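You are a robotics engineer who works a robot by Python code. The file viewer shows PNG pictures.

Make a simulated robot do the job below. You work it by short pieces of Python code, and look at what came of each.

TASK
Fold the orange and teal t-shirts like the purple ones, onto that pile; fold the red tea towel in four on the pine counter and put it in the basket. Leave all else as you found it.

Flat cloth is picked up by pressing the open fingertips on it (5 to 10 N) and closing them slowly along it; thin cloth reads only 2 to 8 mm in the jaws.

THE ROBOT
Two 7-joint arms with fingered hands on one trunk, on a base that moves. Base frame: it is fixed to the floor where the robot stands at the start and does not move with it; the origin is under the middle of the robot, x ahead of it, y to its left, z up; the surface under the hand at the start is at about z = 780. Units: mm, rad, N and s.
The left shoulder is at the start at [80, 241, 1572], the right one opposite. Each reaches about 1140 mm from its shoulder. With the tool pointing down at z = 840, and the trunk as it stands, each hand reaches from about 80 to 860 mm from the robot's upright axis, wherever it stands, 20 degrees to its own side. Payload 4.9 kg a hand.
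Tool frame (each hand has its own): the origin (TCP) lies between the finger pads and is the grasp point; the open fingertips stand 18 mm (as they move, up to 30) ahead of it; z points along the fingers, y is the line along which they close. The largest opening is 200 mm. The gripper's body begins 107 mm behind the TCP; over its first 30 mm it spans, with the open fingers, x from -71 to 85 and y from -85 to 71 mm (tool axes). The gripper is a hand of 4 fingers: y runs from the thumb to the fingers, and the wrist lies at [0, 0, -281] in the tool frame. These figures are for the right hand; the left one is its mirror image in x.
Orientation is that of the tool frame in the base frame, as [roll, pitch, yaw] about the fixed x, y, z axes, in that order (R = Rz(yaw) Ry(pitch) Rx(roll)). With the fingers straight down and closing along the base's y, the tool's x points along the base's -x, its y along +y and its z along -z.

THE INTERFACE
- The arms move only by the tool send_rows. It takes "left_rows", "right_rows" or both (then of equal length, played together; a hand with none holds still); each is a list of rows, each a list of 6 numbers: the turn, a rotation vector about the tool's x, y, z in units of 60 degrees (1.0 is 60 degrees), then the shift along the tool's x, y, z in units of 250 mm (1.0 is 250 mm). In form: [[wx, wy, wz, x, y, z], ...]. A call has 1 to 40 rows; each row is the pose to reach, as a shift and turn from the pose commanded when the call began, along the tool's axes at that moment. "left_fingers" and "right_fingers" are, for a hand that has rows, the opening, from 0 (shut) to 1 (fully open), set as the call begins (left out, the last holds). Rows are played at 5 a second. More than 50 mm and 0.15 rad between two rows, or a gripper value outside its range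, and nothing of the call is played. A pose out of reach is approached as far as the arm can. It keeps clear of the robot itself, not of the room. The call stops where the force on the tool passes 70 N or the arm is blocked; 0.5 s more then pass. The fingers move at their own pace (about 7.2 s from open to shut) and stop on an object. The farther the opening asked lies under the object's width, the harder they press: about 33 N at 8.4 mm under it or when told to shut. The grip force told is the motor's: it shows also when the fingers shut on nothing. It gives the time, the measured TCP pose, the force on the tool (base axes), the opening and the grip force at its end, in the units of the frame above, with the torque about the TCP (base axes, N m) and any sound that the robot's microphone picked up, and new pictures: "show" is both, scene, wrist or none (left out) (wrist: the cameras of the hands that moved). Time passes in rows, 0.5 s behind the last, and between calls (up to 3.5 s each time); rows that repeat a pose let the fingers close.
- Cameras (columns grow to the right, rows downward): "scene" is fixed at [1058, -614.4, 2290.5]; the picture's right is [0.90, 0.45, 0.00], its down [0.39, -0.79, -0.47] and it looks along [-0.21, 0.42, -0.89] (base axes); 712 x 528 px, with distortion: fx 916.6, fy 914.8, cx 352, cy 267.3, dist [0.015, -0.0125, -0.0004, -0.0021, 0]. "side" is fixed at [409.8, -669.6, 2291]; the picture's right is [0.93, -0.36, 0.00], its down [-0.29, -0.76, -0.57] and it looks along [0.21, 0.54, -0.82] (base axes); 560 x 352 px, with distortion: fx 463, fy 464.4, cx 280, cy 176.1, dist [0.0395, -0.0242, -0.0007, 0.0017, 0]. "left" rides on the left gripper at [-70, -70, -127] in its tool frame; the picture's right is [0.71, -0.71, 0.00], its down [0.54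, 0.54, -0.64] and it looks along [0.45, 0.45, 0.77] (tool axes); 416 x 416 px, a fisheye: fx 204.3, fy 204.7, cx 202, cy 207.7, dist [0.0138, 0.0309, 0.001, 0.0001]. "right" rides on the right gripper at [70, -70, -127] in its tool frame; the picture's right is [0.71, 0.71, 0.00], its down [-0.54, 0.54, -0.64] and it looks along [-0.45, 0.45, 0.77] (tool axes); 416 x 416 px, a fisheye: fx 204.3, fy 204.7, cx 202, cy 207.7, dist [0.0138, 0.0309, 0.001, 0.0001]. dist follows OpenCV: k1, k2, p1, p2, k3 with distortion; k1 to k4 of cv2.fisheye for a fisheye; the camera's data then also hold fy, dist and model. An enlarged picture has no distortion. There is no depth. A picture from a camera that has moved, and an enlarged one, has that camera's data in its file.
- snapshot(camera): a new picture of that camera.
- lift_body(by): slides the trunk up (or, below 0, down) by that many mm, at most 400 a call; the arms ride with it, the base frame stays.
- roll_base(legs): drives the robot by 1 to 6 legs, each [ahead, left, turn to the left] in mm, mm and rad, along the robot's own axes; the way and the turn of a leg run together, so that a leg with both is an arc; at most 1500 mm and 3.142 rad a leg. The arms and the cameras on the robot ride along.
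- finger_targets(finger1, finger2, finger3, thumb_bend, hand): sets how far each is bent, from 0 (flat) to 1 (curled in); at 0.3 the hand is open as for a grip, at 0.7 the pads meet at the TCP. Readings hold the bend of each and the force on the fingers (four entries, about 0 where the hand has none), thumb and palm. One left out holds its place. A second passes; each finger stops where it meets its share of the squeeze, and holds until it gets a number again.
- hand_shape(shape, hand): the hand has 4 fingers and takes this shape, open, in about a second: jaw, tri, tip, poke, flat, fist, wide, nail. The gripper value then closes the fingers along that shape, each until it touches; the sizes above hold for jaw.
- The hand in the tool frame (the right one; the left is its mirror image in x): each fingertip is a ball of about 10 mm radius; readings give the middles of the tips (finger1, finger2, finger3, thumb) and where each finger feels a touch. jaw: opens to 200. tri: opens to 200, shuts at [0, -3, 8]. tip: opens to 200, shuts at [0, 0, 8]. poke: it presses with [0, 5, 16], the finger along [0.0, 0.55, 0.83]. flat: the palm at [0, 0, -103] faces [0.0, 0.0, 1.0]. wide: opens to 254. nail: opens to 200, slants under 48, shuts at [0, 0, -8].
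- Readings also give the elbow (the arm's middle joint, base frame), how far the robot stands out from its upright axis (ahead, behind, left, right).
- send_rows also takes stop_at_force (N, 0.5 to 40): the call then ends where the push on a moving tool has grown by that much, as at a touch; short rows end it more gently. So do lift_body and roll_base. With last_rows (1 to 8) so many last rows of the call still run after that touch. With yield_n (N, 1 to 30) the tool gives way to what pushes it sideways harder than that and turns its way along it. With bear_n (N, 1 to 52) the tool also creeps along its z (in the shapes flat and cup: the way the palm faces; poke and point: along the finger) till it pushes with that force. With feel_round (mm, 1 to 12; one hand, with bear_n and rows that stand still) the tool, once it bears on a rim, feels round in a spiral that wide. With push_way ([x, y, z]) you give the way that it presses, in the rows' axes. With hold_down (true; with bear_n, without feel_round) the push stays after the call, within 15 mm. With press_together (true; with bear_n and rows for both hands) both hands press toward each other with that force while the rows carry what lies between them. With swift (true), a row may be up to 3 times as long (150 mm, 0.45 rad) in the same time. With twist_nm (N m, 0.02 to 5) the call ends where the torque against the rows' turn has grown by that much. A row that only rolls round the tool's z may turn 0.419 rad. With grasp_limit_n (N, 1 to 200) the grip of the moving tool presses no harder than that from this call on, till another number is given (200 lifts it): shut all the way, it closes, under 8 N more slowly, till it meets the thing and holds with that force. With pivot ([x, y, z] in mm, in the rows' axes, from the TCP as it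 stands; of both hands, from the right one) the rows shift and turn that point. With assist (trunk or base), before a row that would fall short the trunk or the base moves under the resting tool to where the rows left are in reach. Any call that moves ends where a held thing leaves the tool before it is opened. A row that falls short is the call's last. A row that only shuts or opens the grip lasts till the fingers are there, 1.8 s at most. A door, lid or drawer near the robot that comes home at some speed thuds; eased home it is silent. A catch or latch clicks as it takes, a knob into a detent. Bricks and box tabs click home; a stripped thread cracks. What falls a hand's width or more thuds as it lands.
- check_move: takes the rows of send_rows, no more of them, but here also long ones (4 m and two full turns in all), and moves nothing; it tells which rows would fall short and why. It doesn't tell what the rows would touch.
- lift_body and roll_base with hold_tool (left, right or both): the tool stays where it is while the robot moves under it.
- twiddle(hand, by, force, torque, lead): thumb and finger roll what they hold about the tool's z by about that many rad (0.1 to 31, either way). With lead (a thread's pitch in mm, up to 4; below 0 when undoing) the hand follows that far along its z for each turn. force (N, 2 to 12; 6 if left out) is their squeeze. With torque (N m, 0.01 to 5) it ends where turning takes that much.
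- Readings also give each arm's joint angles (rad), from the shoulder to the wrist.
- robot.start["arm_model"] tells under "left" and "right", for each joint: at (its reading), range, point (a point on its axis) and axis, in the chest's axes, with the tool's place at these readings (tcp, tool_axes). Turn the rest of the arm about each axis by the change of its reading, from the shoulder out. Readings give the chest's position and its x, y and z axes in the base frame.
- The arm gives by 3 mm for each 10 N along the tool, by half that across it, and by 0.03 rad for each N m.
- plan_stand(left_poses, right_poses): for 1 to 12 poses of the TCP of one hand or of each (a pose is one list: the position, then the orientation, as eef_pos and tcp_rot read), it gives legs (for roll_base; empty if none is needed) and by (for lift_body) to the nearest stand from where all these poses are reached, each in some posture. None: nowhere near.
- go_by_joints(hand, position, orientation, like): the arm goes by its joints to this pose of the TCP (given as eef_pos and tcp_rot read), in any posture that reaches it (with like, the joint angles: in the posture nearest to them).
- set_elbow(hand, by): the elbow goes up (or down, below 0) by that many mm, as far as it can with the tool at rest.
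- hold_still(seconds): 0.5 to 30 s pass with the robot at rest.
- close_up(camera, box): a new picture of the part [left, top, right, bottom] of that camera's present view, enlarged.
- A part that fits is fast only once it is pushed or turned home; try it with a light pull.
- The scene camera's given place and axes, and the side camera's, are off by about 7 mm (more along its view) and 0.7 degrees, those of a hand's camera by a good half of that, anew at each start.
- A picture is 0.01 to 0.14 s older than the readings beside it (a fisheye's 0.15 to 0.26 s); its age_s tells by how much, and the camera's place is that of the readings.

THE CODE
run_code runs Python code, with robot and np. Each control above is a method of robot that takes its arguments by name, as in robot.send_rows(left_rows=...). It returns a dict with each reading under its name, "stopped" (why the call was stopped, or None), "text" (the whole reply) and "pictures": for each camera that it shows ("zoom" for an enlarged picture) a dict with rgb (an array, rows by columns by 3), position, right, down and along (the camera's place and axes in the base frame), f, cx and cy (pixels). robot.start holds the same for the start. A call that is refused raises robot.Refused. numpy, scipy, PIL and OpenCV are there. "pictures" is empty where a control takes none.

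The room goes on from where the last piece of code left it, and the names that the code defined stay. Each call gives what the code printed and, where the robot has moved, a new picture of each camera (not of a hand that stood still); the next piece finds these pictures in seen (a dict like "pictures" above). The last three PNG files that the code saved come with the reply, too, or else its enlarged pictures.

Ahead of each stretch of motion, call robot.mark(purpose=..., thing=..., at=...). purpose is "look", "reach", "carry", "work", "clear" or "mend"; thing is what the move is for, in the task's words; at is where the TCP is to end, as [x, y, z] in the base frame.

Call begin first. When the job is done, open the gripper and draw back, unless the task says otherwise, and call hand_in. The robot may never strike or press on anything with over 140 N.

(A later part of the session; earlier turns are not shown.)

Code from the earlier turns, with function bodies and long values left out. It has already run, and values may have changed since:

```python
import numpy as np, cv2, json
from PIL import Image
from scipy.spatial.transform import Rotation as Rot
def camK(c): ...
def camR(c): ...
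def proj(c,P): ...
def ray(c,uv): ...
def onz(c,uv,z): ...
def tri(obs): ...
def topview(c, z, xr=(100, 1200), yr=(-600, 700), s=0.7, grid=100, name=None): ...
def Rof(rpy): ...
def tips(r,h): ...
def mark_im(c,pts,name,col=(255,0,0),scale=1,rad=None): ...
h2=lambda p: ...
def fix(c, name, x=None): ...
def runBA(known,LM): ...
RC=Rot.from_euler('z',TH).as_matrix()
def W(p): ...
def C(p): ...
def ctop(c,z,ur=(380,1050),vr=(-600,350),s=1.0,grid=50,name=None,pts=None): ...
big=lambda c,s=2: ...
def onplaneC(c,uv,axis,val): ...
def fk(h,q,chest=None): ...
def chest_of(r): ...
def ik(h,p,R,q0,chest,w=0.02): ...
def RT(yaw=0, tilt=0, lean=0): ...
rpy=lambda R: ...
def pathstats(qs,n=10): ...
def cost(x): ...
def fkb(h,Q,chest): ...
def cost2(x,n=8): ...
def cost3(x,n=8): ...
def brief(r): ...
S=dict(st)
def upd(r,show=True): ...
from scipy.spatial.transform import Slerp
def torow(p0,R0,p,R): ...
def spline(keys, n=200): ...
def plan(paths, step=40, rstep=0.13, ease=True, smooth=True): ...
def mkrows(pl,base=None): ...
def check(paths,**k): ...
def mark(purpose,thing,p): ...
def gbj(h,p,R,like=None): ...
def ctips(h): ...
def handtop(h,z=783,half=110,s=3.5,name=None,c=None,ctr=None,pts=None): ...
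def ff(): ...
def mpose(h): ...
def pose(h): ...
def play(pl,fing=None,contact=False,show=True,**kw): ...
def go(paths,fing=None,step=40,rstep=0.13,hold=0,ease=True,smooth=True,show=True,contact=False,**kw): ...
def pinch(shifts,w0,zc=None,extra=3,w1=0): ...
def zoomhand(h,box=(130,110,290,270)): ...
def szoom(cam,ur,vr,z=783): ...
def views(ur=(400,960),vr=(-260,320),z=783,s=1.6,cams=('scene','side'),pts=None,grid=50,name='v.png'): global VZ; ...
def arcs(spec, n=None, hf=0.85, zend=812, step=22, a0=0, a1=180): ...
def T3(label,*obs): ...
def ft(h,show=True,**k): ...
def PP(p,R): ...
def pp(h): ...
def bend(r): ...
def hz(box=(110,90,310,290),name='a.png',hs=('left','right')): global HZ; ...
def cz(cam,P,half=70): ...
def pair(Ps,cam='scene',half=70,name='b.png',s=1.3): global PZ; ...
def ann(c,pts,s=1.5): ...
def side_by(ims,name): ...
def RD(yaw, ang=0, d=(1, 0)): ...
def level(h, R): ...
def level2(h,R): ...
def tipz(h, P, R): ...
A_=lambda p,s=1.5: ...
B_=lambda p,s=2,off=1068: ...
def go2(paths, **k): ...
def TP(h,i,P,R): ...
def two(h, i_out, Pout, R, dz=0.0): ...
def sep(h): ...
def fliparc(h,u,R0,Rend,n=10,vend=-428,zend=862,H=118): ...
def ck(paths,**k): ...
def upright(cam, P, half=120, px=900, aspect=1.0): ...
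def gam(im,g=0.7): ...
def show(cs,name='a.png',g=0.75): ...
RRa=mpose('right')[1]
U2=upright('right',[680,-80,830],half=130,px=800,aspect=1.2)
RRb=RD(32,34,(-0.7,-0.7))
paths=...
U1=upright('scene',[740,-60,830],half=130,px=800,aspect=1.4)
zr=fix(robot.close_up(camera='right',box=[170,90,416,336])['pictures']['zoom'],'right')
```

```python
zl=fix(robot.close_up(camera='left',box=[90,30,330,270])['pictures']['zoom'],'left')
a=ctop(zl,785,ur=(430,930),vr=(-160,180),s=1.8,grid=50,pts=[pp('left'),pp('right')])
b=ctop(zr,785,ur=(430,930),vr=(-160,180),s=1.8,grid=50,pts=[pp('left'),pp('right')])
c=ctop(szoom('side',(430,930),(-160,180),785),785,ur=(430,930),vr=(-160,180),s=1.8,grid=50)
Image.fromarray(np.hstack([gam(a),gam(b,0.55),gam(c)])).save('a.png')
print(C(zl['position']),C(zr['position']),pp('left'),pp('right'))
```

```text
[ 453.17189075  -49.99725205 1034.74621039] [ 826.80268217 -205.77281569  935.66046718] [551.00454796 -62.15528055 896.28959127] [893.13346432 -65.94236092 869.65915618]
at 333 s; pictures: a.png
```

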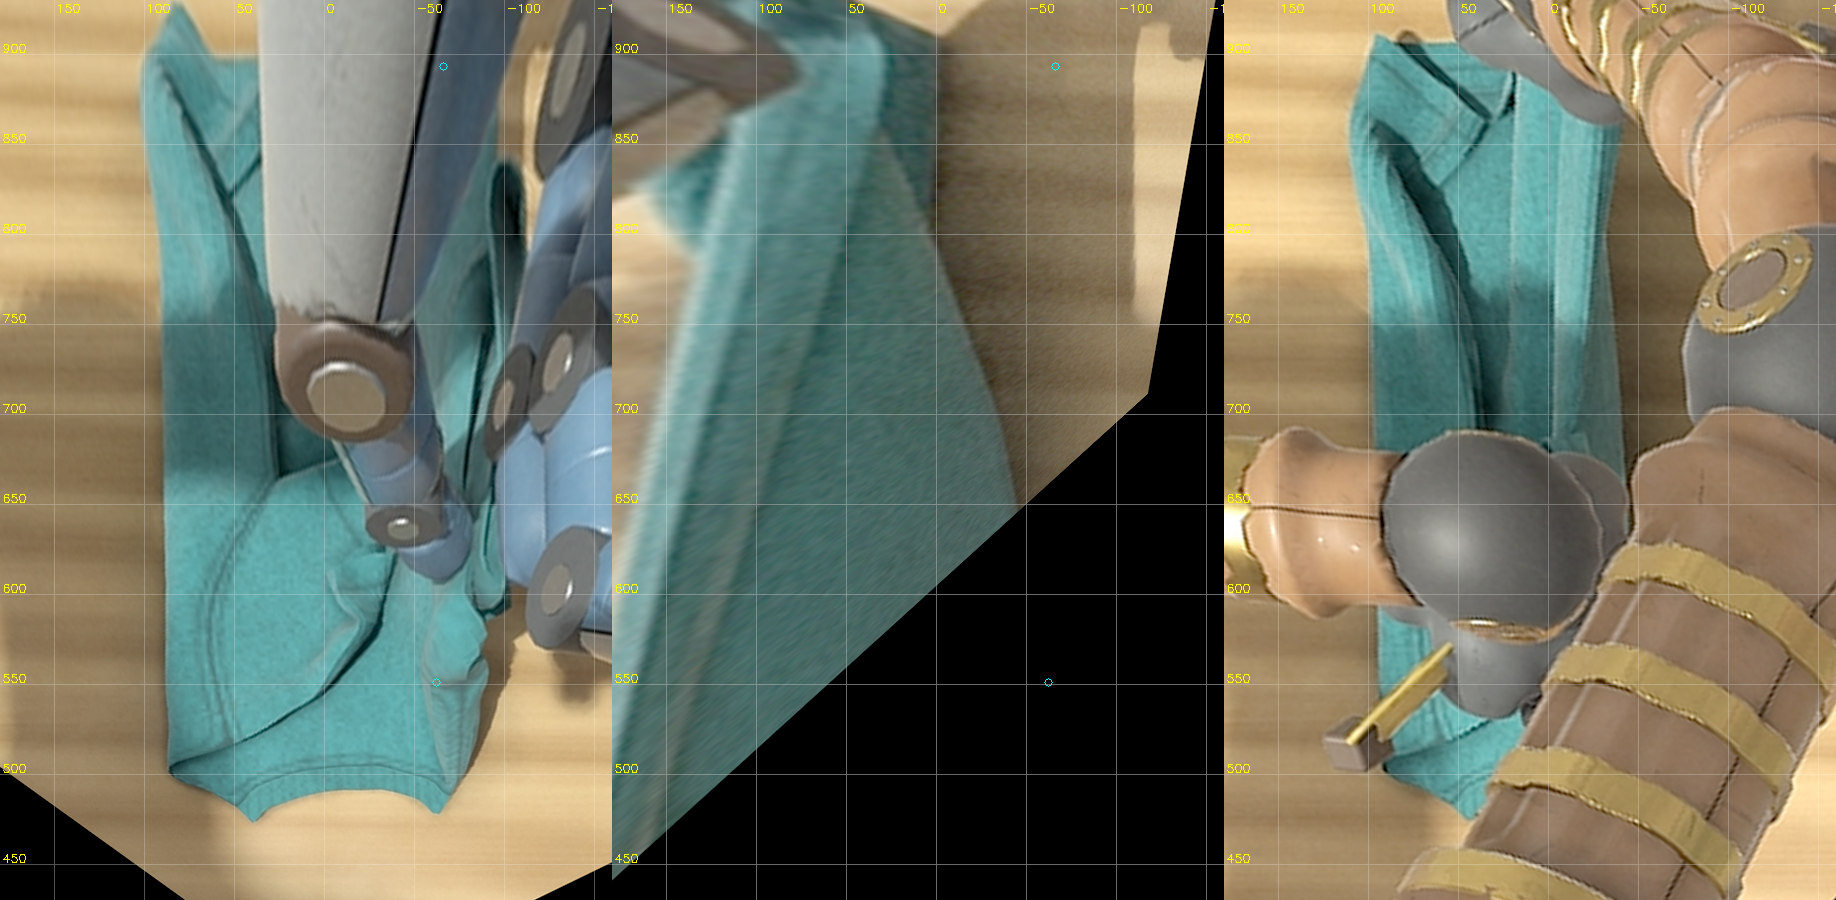

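```python
def camp(h,pR):
    p,R=pR; return p+R@np.array([70. if h=='right' else -70.,-70,-127])
RRc=RD(32,40,(-0.6,-0.8))
paths={'left':[PP([554,-64,876],RT(-180,10,24)),PP([556,-52,856],RT(-180,10,28)),PP([557,-28,836],RT(-180,10,34)),PP([558,-2,822],RT(-180,10,38))],
       'right':[PP([891,-68,850],RRb),PP([891,-61,833],RD(32,36,(-0.67,-0.73))),PP([891,-44,819],RD(32,38,(-0.63,-0.77))),PP([891,-22,810],RRc)]}
print([np.round(camp('right',x)) for x in paths['right']])
print(ck(paths,step=16))
mark('work','teal t-shirt (fold right side in)',paths['left'][-1][0])
r=go(paths,step=16,hold=1)
print(sep('left'),sep('right'))
def three(ur=(430,930),vr=(-160,180),z=790,s=1.8):
    global zl,zr
    zl=fix(robot.close_up(camera='left',box=[90,30,330,270])['pictures']['zoom'],'left')
    zr=fix(robot.close_up(camera='right',box=[170,90,416,336])['pictures']['zoom'],'right')
    pts=[pp('left'),pp('right')]
    ims=[gam(ctop(c,z,ur=ur,vr=vr,s=s,grid=50,pts=pts),g) for c,g in((zl,0.7),(zr,0.55),(szoom('side',ur,vr,z),0.7))]
    Image.fromarray(np.hstack(ims)).save('a.png')
    Image.fromarray(np.hstack([gam(big(zl)),gam(big(zr),0.6)])).save('b.png')
three()
```

```text
[array([ 825., -208.,  915.]), array([ 826., -204.,  892.]), array([ 828., -190.,  871.]), array([ 829., -171.,  855.])]
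7 rows: every row is in reach
8 rows
t=335.9 stopped=None
 left C=[557.2  -6.9 827.9] F=[ 1.7 -1.7  2.4] w=60.1 gf=0.0 q=[ 0.    0.99 -1.87  1.31  0.85 -1.84  0.01] elb=[ 453.  191. 1224.]
 right C=[888.5 -26.  816.6] F=[-1.1  0.6 -0.1] w=58.3 gf=0.1 q=[ 0.35  1.05 -1.82  0.83 -1.35  0.41  1.27] elb=[ 463. -343. 1249.]
19.8 19.6
at 336 s; pictures: scene, right, left, side, a.png, b.png
```

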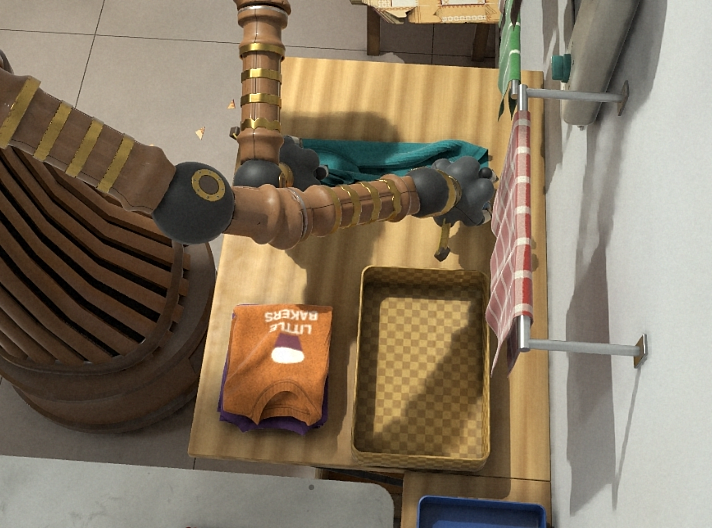

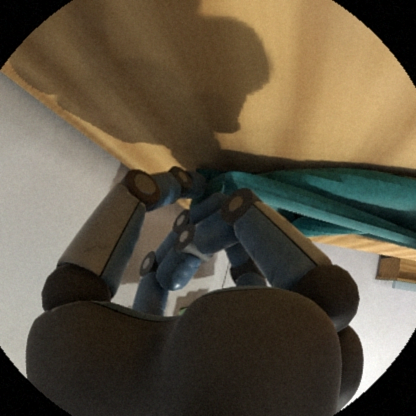

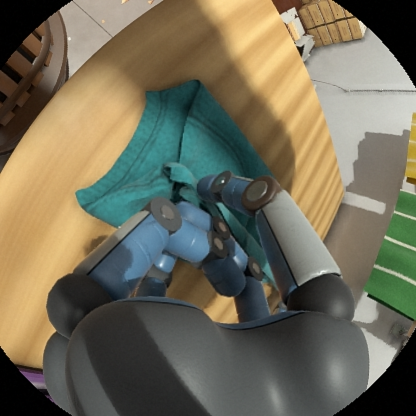

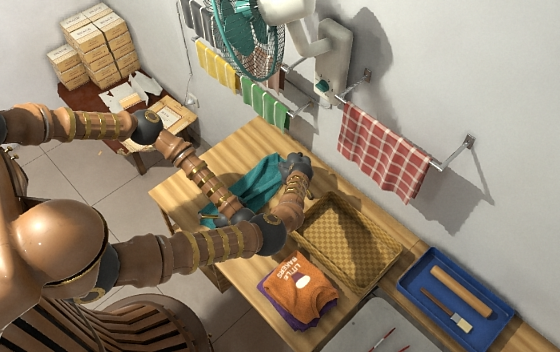

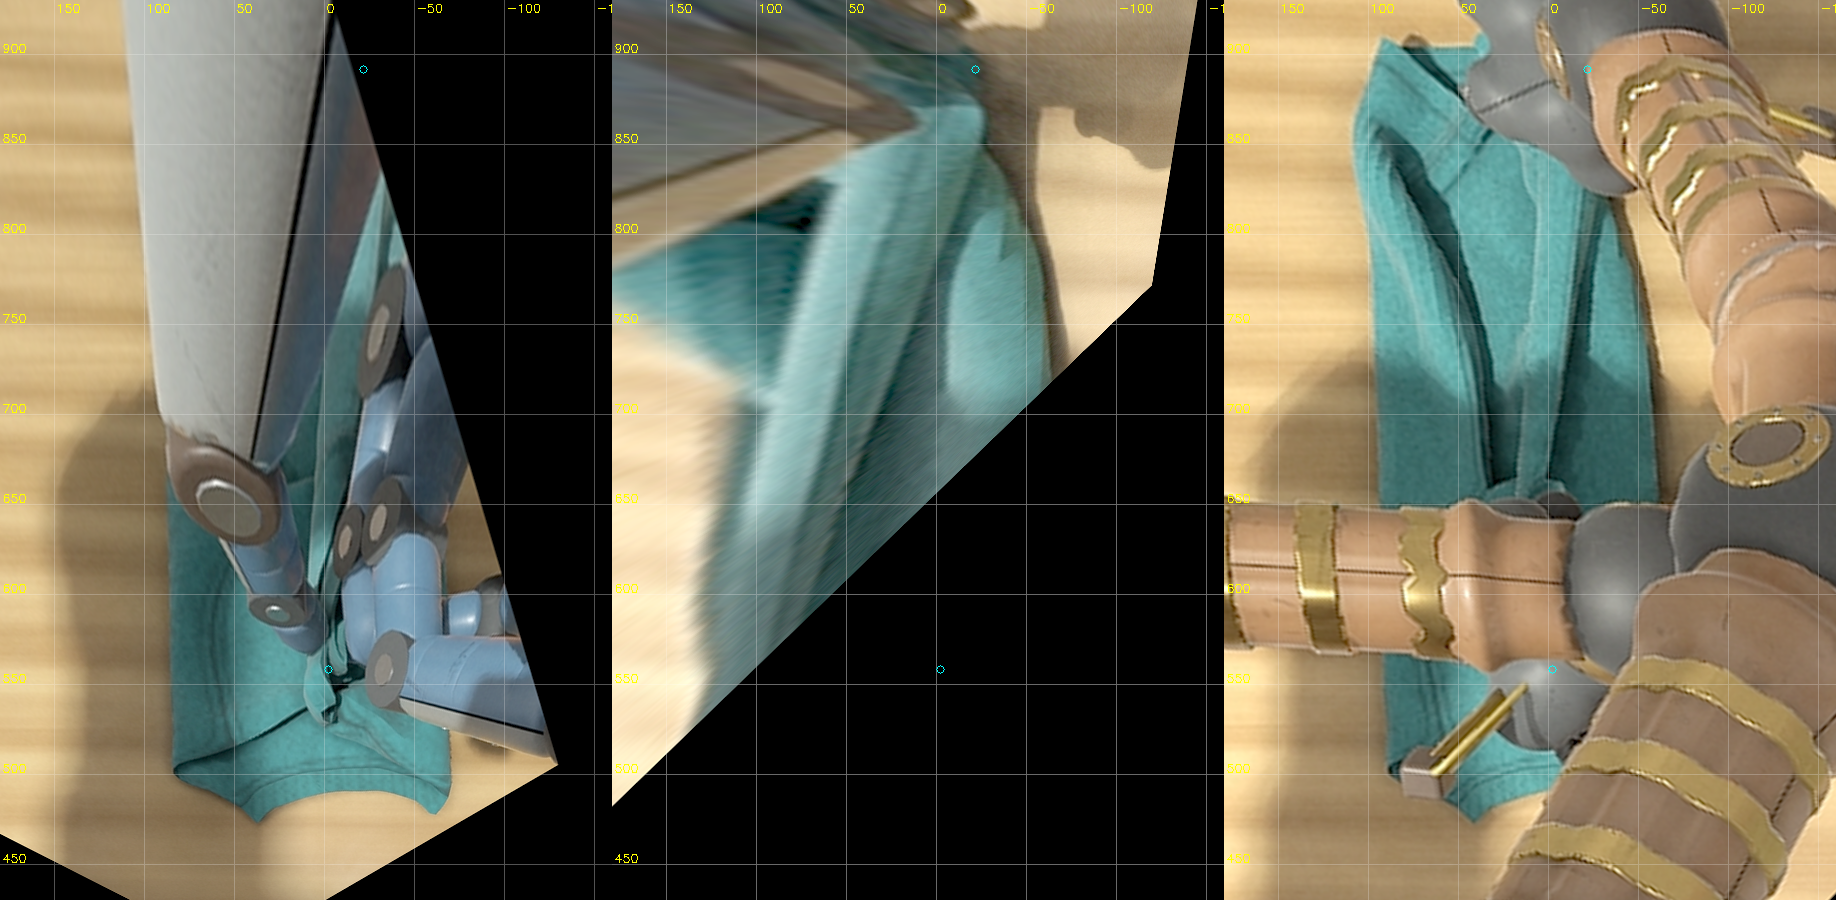

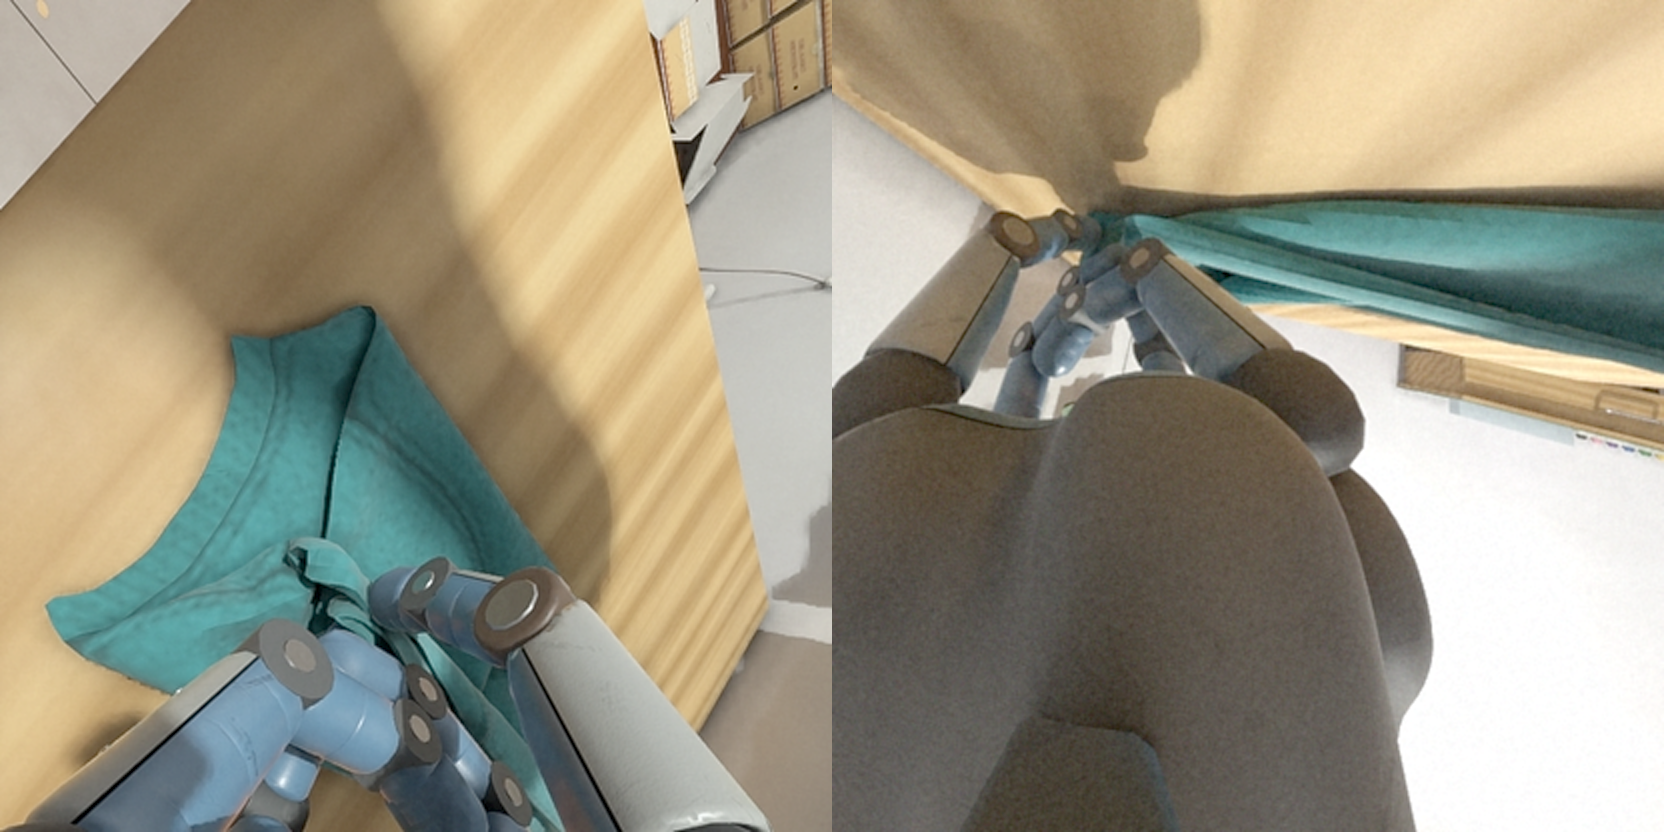

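```python
U1=upright('scene',[800,20,800],half=130,px=800,aspect=1.2)
U2=upright('side',[800,20,800],half=130,px=800,aspect=1.2)
show([U1,U2],'a.png',0.7)
```

```text
at 336 s; pictures: a.png
```

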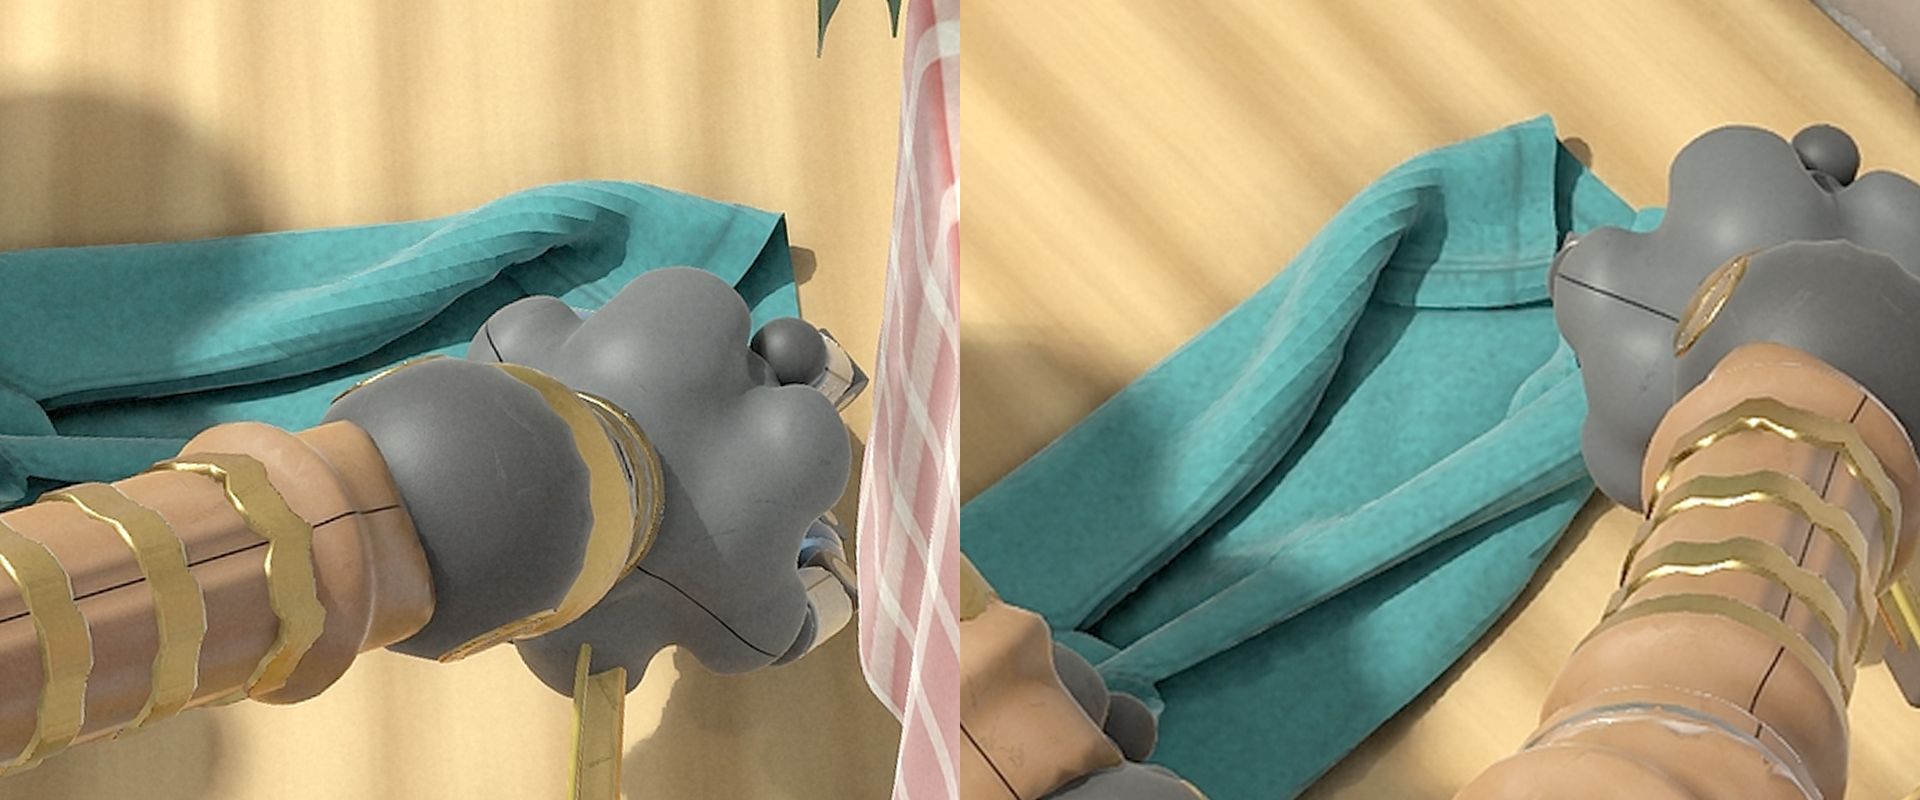

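```python
def fold2(yawE,angE,dE,vR=-16,vL=-24):
    RE=RD(yawE,angE,dE); Rm=RD(32,33,(-0.9,-0.44))
    sl=Slerp([0,1],Rot.from_matrix([Rm,RE]))
    R_=[PP([891,-50,816],RD(32,37,(-0.7,-0.7))),PP([891,-85,810],RD(32,35,(-0.8,-0.6))),PP([891,-114,802],Rm),
        PP([891,-106,822],sl(0.3).as_matrix()),PP([891,-80,838],sl(0.6).as_matrix()),PP([891,-48,832],sl(0.85).as_matrix()),PP([891,vR,810],RE)]
    L_=[PP([557,-35,850],RT(-180,10,28)),PP([558,-80,864],RT(-180,10,16)),PP([559,-116,856],RT(-180,10,4)),
        PP([558,-102,866],RT(-180,10,-8)),PP([557,-78,870],RT(-180,10,-20)),PP([556,-50,854],RT(-180,10,-32)),PP([556,vL,824],RT(-180,10,-42))]
    return {'left':L_,'right':R_}
def simq(h,keys,n=4):
    q=np.array(S[h+'_joint angles']); out=[]
    for p,R in keys:
        r_=ik(h,W(p),RC@R,q,chest_of(S)); out.append(r_); q=r_[0] if isinstance(r_,tuple) else r_
    return out
for y,a_,d in [(32,42,(-0.8,0.6)),(20,42,(-0.8,0.6)),(32,40,(-0.9,0.44)),(32,48,(-0.8,0.6))]:
    P=fold2(y,a_,d); p,R=P['right'][-1]
    print(y,a_,d,np.round(p-281*R[:,2]),ck(P,step=18))
```

```text
32 42 (-0.8, 0.6) [ 736.  100. 1025.] 15 rows: every row is in reach
20 42 (-0.8, 0.6) [ 736.  100. 1025.] 15 rows: every row is in reach
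32 40 (-0.9, 0.44) [ 724.   66. 1031.] 15 rows: every row is in reach
32 48 (-0.8, 0.6) [ 719.  113. 1003.] 17 rows: right hand would fall short: row 17 (row 17: the arm is stretched; short by 4.0 mm and 0.017 rad; the last pose is in reach with the trunk moved by -150.0 mm; with assist the robot looks for a place from which the rows are in reac
at 336 s; pictures: scene, side
```

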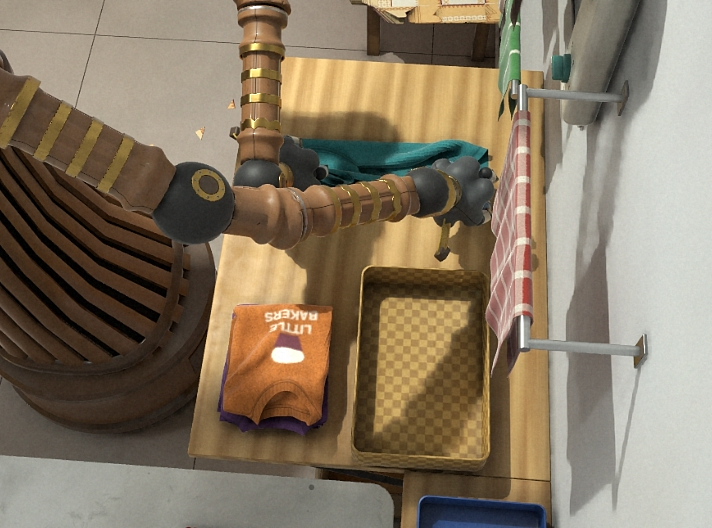

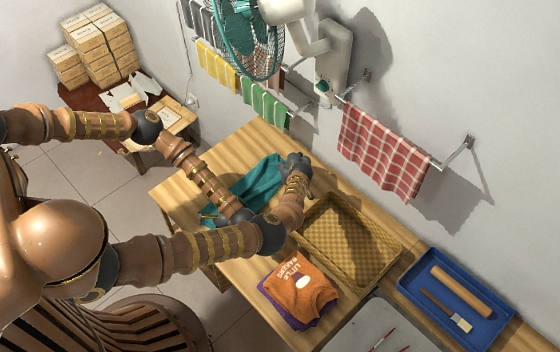

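```python
P=fold2(32,42,(-0.8,0.6))
for h in P:
    for q,e in simq(h,P[h]): print(h,np.round(q,2),round(e,3))
print([np.round(camp('right',x)) for x in P['right']])
```

```text
left [ 0.08  1.01 -1.83  1.47  0.84 -1.78  0.01] 0.0
left [ 0.14  1.01 -1.79  1.57  0.82 -1.66  0.  ] 0.0
left [ 0.22  0.97 -1.78  1.63  0.77 -1.49 -0.03] 0.0
left [ 0.43  0.95 -1.83  1.77  0.75 -1.32 -0.1 ] 0.0
left [ 0.66  0.93 -1.92  1.86  0.77 -1.1  -0.23] 0.0
left [ 0.86  0.93 -2.03  1.84  0.9  -0.8  -0.45] 0.0
left [ 0.97  0.92 -2.12  1.73  1.2  -0.56 -0.84] 0.0
right [ 0.36  1.13 -1.98  0.91 -1.54  0.36  1.56] 0.0
right [ 0.39  1.17 -2.05  0.97 -1.79  0.35  1.83] 0.0
right [ 0.41  1.16 -2.06  1.   -2.08  0.43  2.06] 0.0
right [ 0.33  1.21 -2.06  1.07 -2.32  0.68  2.32] 0.0
right [ 0.17  1.23 -2.08  1.01 -2.35  0.9   2.41] 0.0
right [-0.04  1.19 -2.07  0.78 -2.31  1.02  2.38] 0.0
right [-0.39  1.05 -1.96  0.2  -2.2   0.95  2.17] 0.028
[array([ 823., -192.,  873.]), array([ 818., -220.,  877.]), array([ 812., -238.,  881.]), array([ 803., -208.,  922.]), array([ 796., -156.,  953.]), array([791., -99., 956.]), array([788., -52., 937.])]
at 336 s; pictures: none, as the robot has not moved
```

```python
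Rm=RD(32,33,(-1,0.05))
paths={'right':[PP([891,-50,816],RD(32,37,(-0.78,-0.62))),PP([891,-85,811],RD(32,35,(-0.95,-0.3))),PP([891,-116,803],Rm)],
       'left':[PP([557,-35,850],RT(-180,10,28)),PP([558,-80,864],RT(-180,10,16)),PP([559,-120,852],RT(-180,10,2))]}
print([np.round(camp('right',x)) for x in paths['right']],ck(paths,step=20))
mark('mend','teal t-shirt (right side fold)',paths['left'][-1][0])
r=go(paths,step=20,hold=1)
print(sep('left'),sep('right'))
three(vr=(-180,160))
```

```text
[array([ 817., -187.,  877.]), array([ 804., -202.,  893.]), array([ 798., -209.,  907.])] 7 rows: every row is in reach
8 rows
t=338.6 stopped=None
 left C=[ 557.6 -120.   860.8] F=[ 0.2 -1.6  0.5] w=60.1 gf=0.1 q=[ 0.23  0.96 -1.78  1.64  0.76 -1.46 -0.03] elb=[ 447.  274. 1218.]
 right C=[ 886.3 -116.   809.3] F=[-1.2  0.5  1.5] w=58.3 gf=0.0 q=[ 0.3   1.2  -2.12  1.05 -2.42  0.7   2.44] elb=[ 490. -338. 1300.]
19.8 19.6
at 339 s; pictures: scene, right, left, side, a.png, b.png
```

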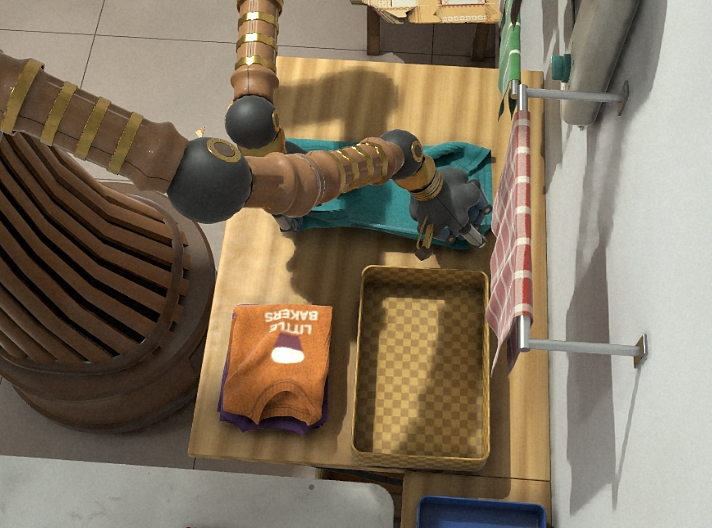

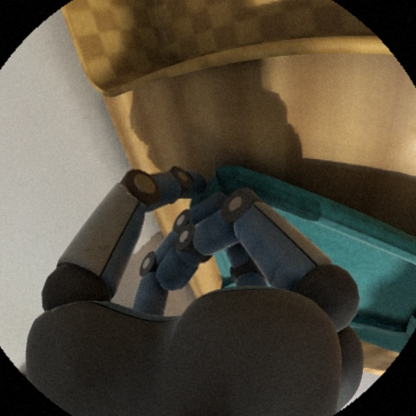

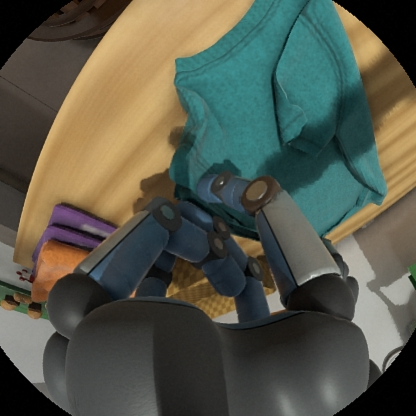

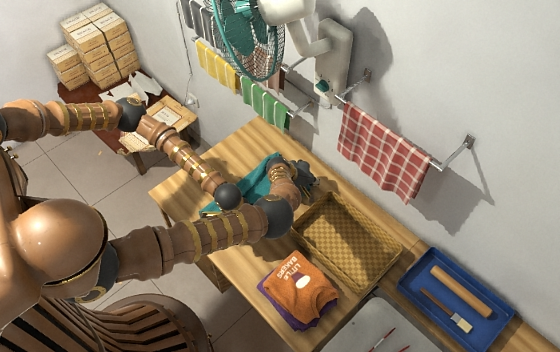

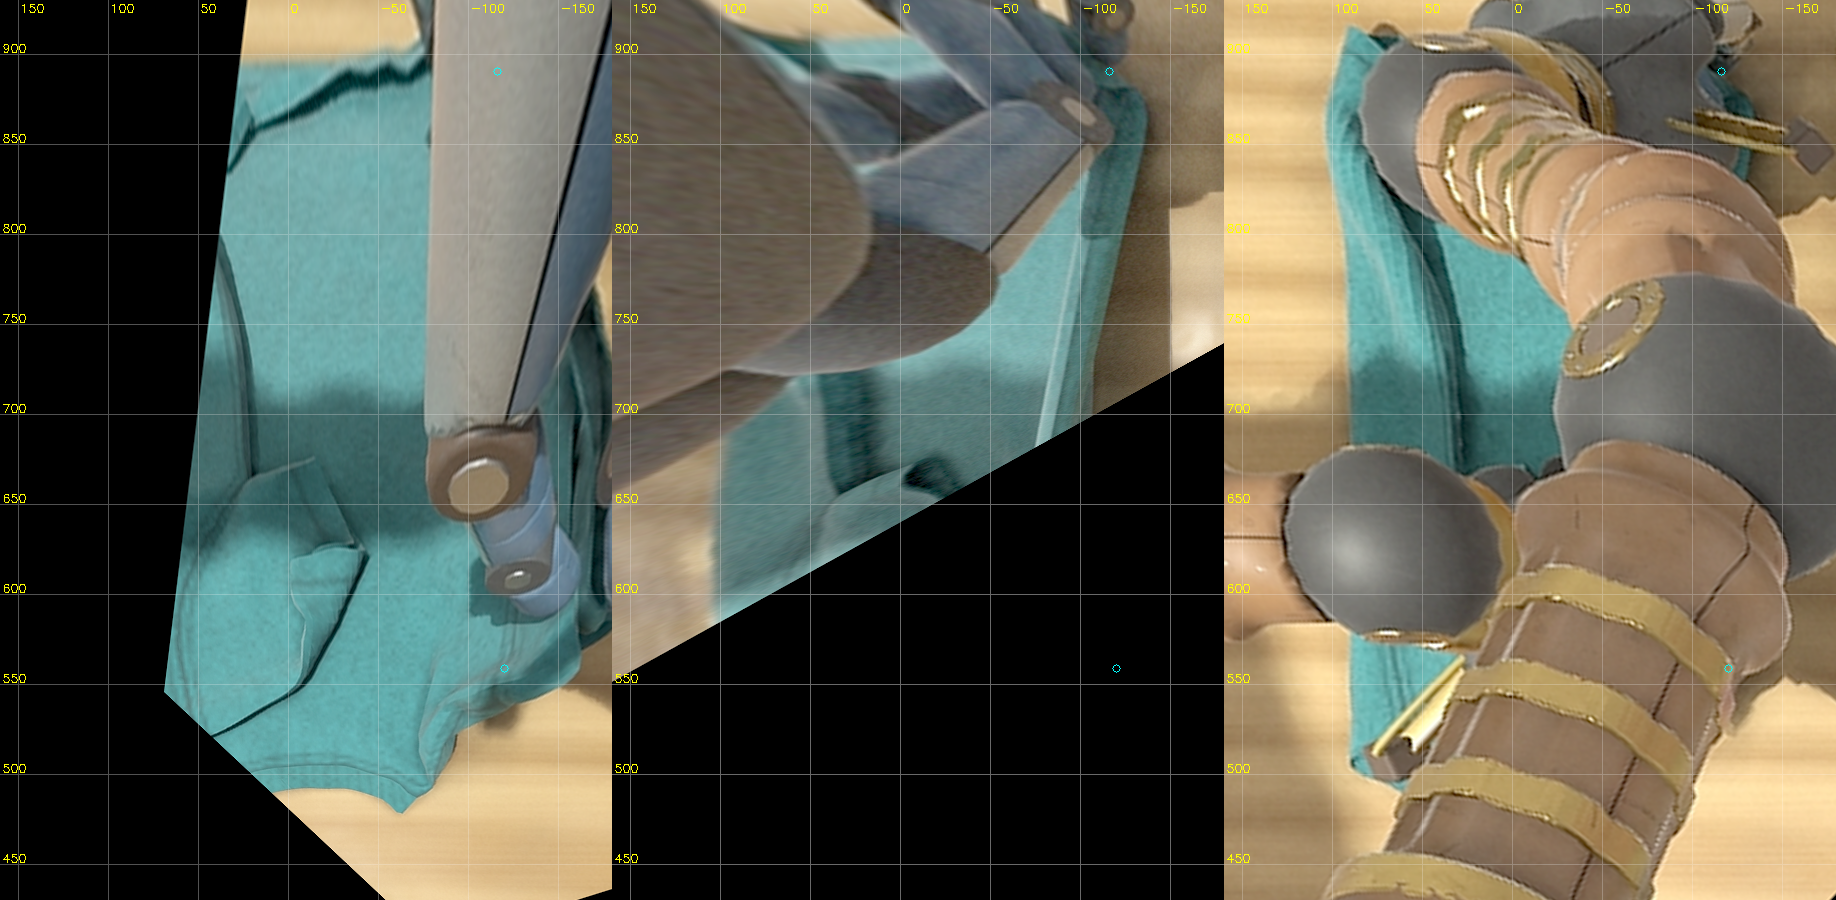

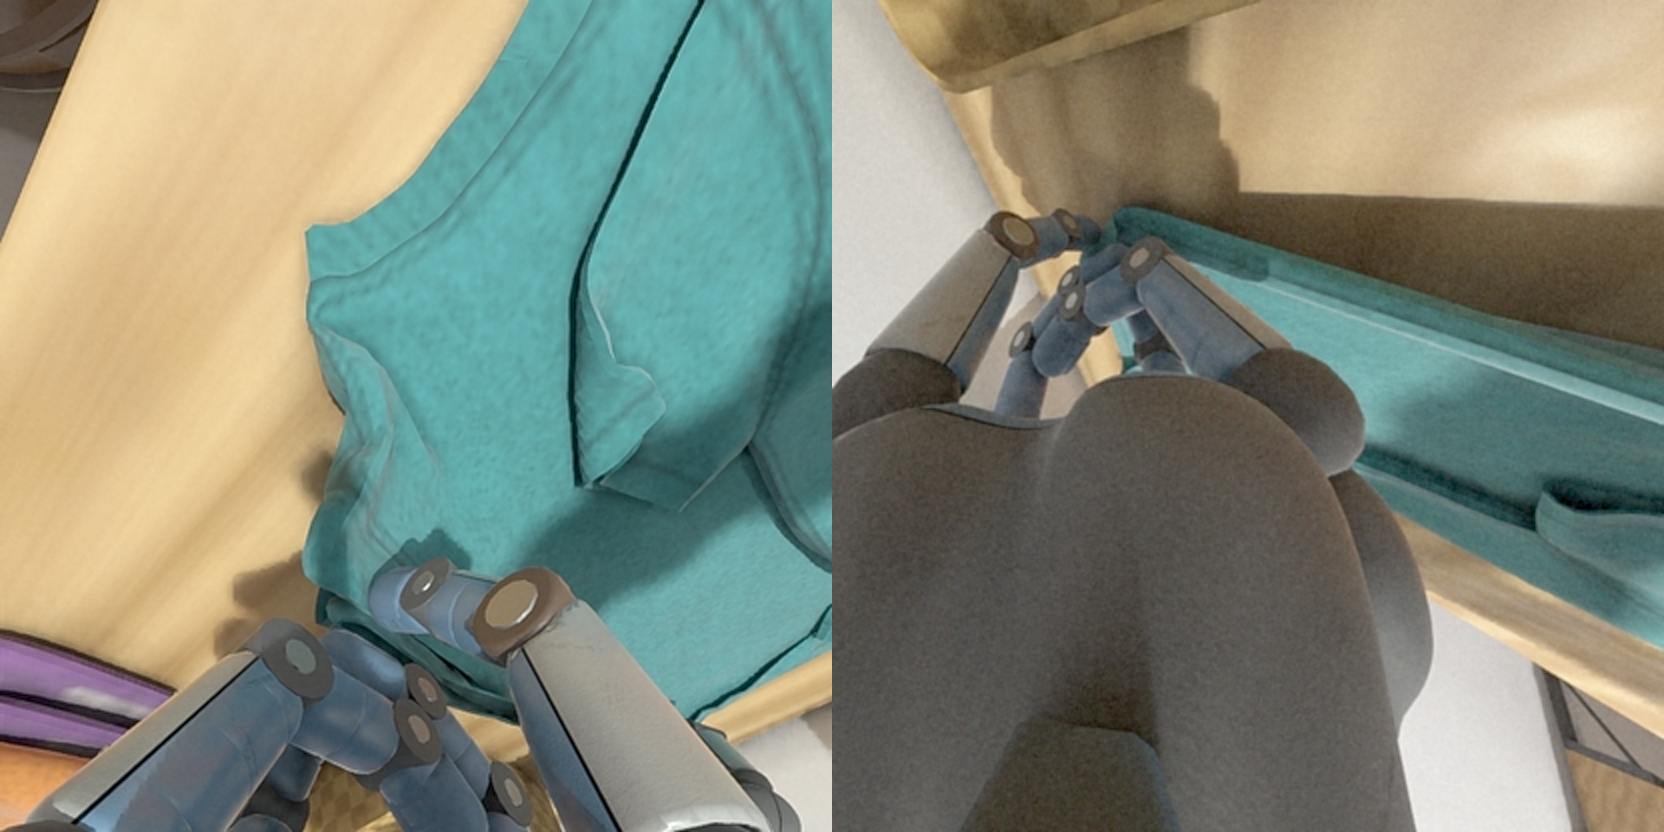

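```python
RE=RD(32,41,(-0.86,0.51)); sl=Slerp([0,1],Rot.from_matrix([Rm,RE]))
paths={'right':[PP([891,-110,822],sl(0.45).as_matrix()),PP([891,-86,840],sl(0.8).as_matrix()),PP([891,-54,837],sl(1).as_matrix()),PP([891,-22,815],RE)],
       'left':[PP([558,-106,864],RT(-180,10,-10)),PP([557,-82,870],RT(-180,10,-22)),PP([556,-55,856],RT(-180,10,-34)),PP([556,-30,830],RT(-180,10,-44))]}
print(ck(paths,step=16))
mark('work','teal t-shirt (fold right side in)',paths['left'][-1][0])
r=go(paths,step=16,hold=1)
print(sep('left'),sep('right'),pp('left'),pp('right'))
three(vr=(-180,160))
```

```text
8 rows: every row is in reach
9 rows
t=341.8 stopped=None
 left C=[554.8 -24.3 835.5] F=[-1.  -2.8  0.6] w=60.1 gf=0.0 q=[ 0.96  0.94 -2.13  1.74  1.23 -0.51 -0.84] elb=[ 314.  495. 1199.]
 right C=[886.5 -18.9 820.2] F=[-0.  -1.4  3. ] w=58.3 gf=0.0 q=[-0.15  1.14 -2.08  0.65 -2.33  1.01  2.41] elb=[ 478. -156. 1277.]
19.8 19.6 [555.84595585 -29.86176469 829.84320424] [891.02633022 -21.5645813  814.17365017]
at 342 s; pictures: scene, right, left, side, a.png, b.png
```

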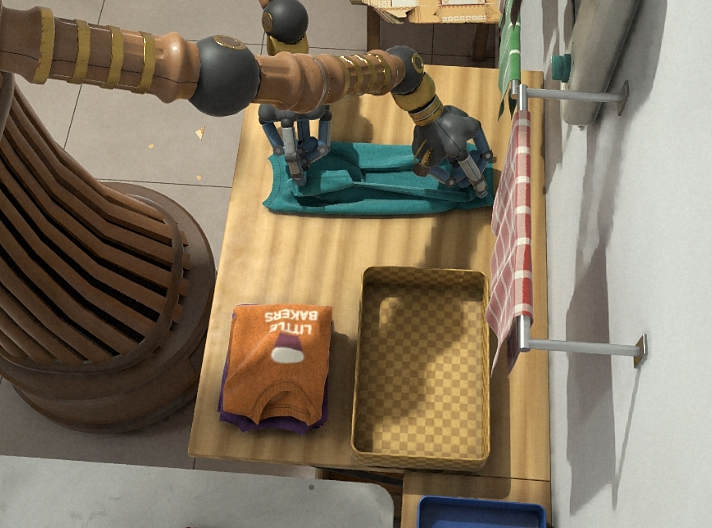

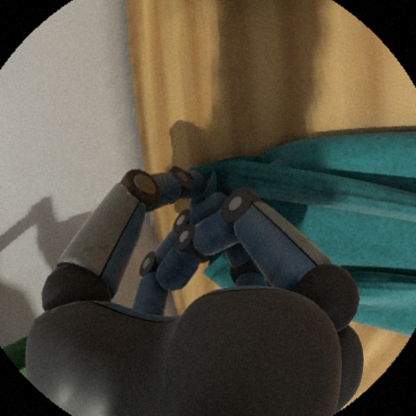

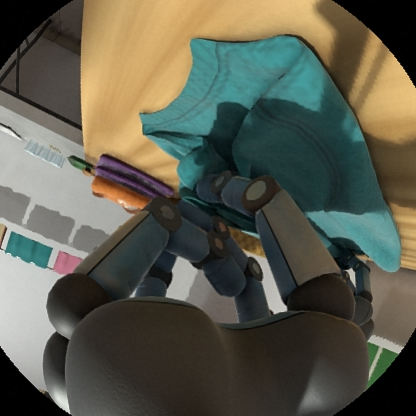

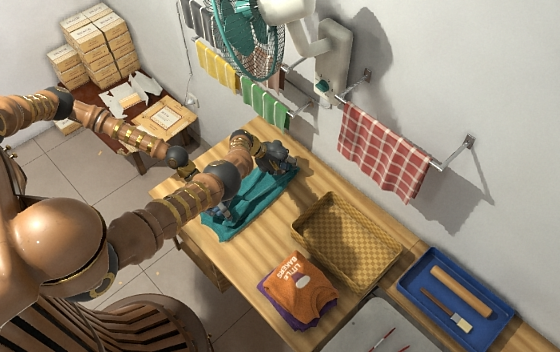

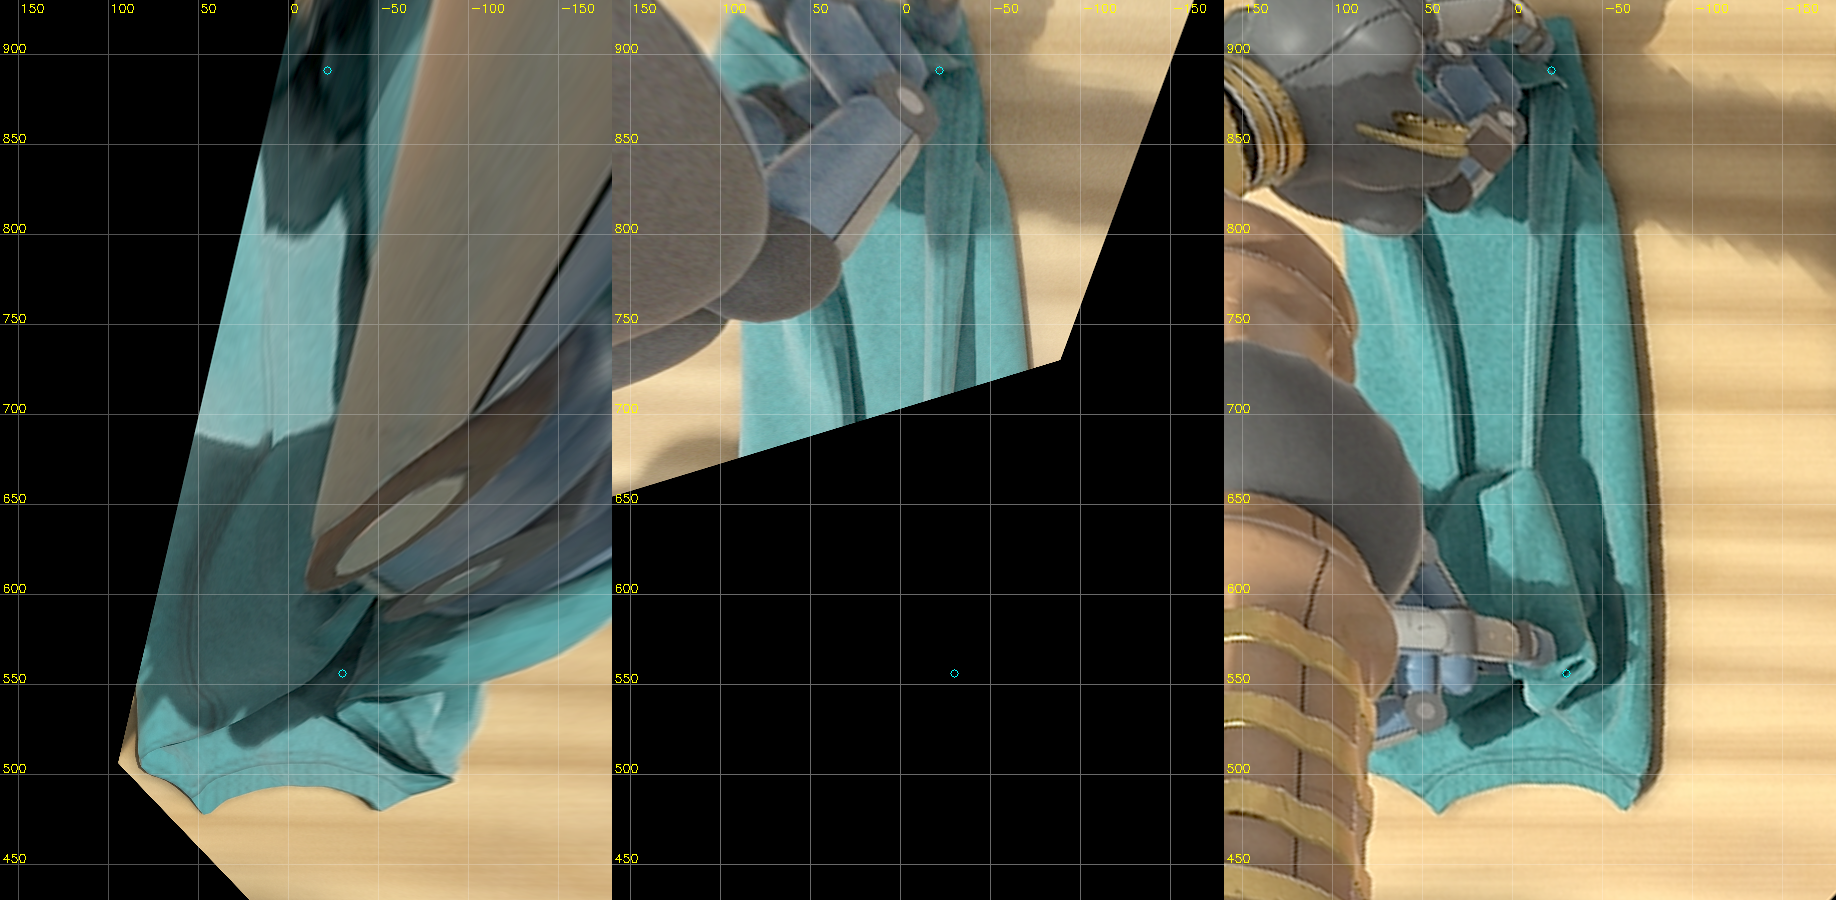

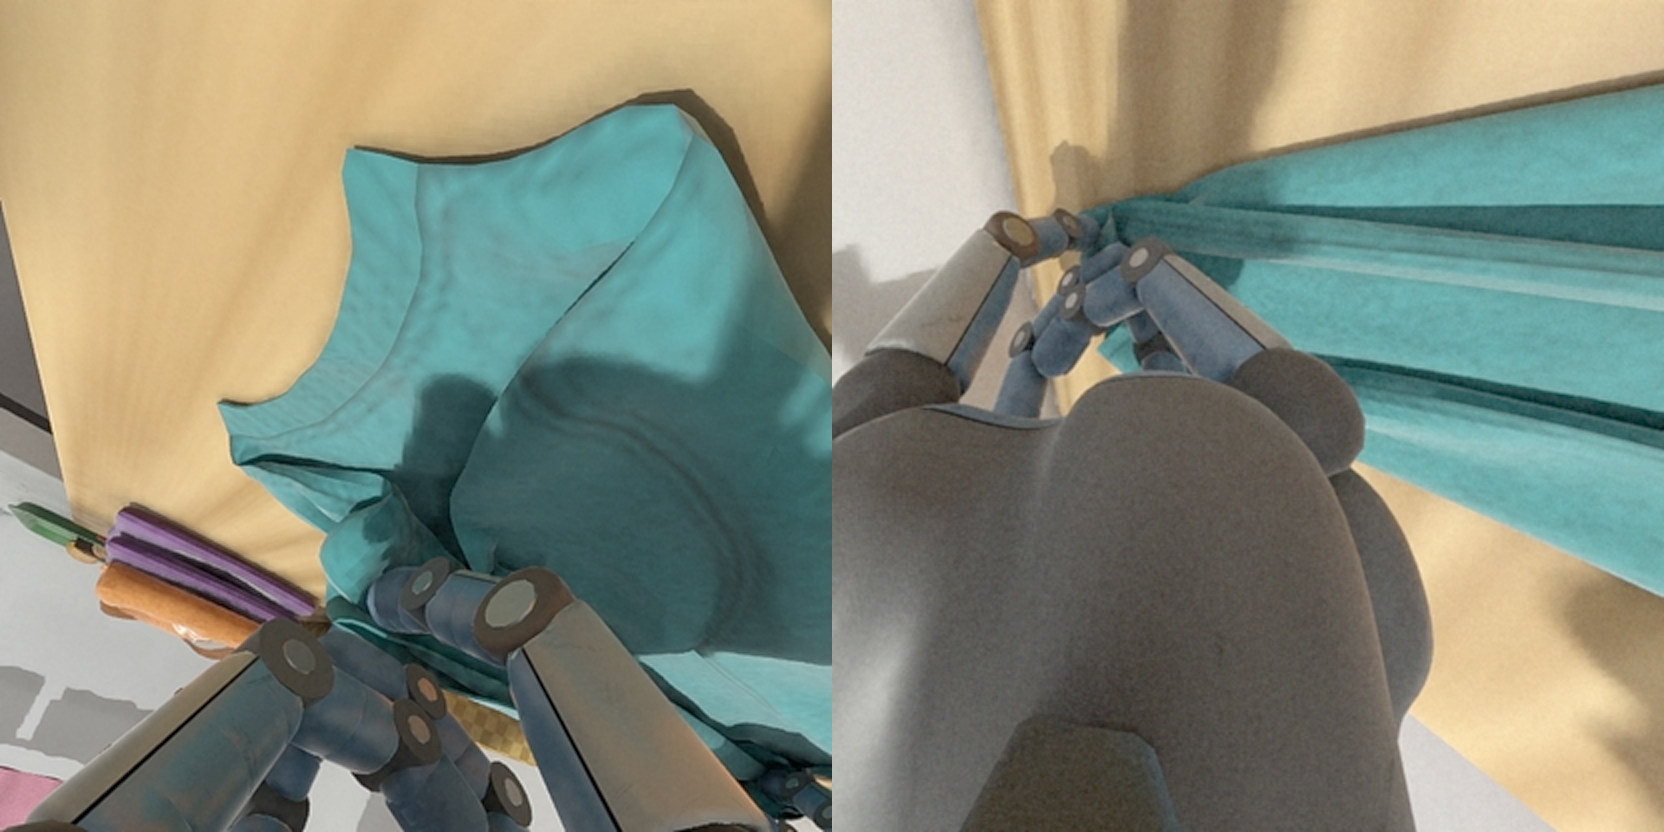

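```python
U1=upright('scene',[700,0,800],half=150,px=900,aspect=1.9)
show([U1],'a.png',0.7)
U2=upright('scene',[860,0,800],half=80,px=800,aspect=1.2)
U3=upright('side',[860,0,800],half=80,px=800,aspect=1.2)
show([U2,U3],'b.png',0.6)
```

```text
at 342 s; pictures: a.png, b.png
```

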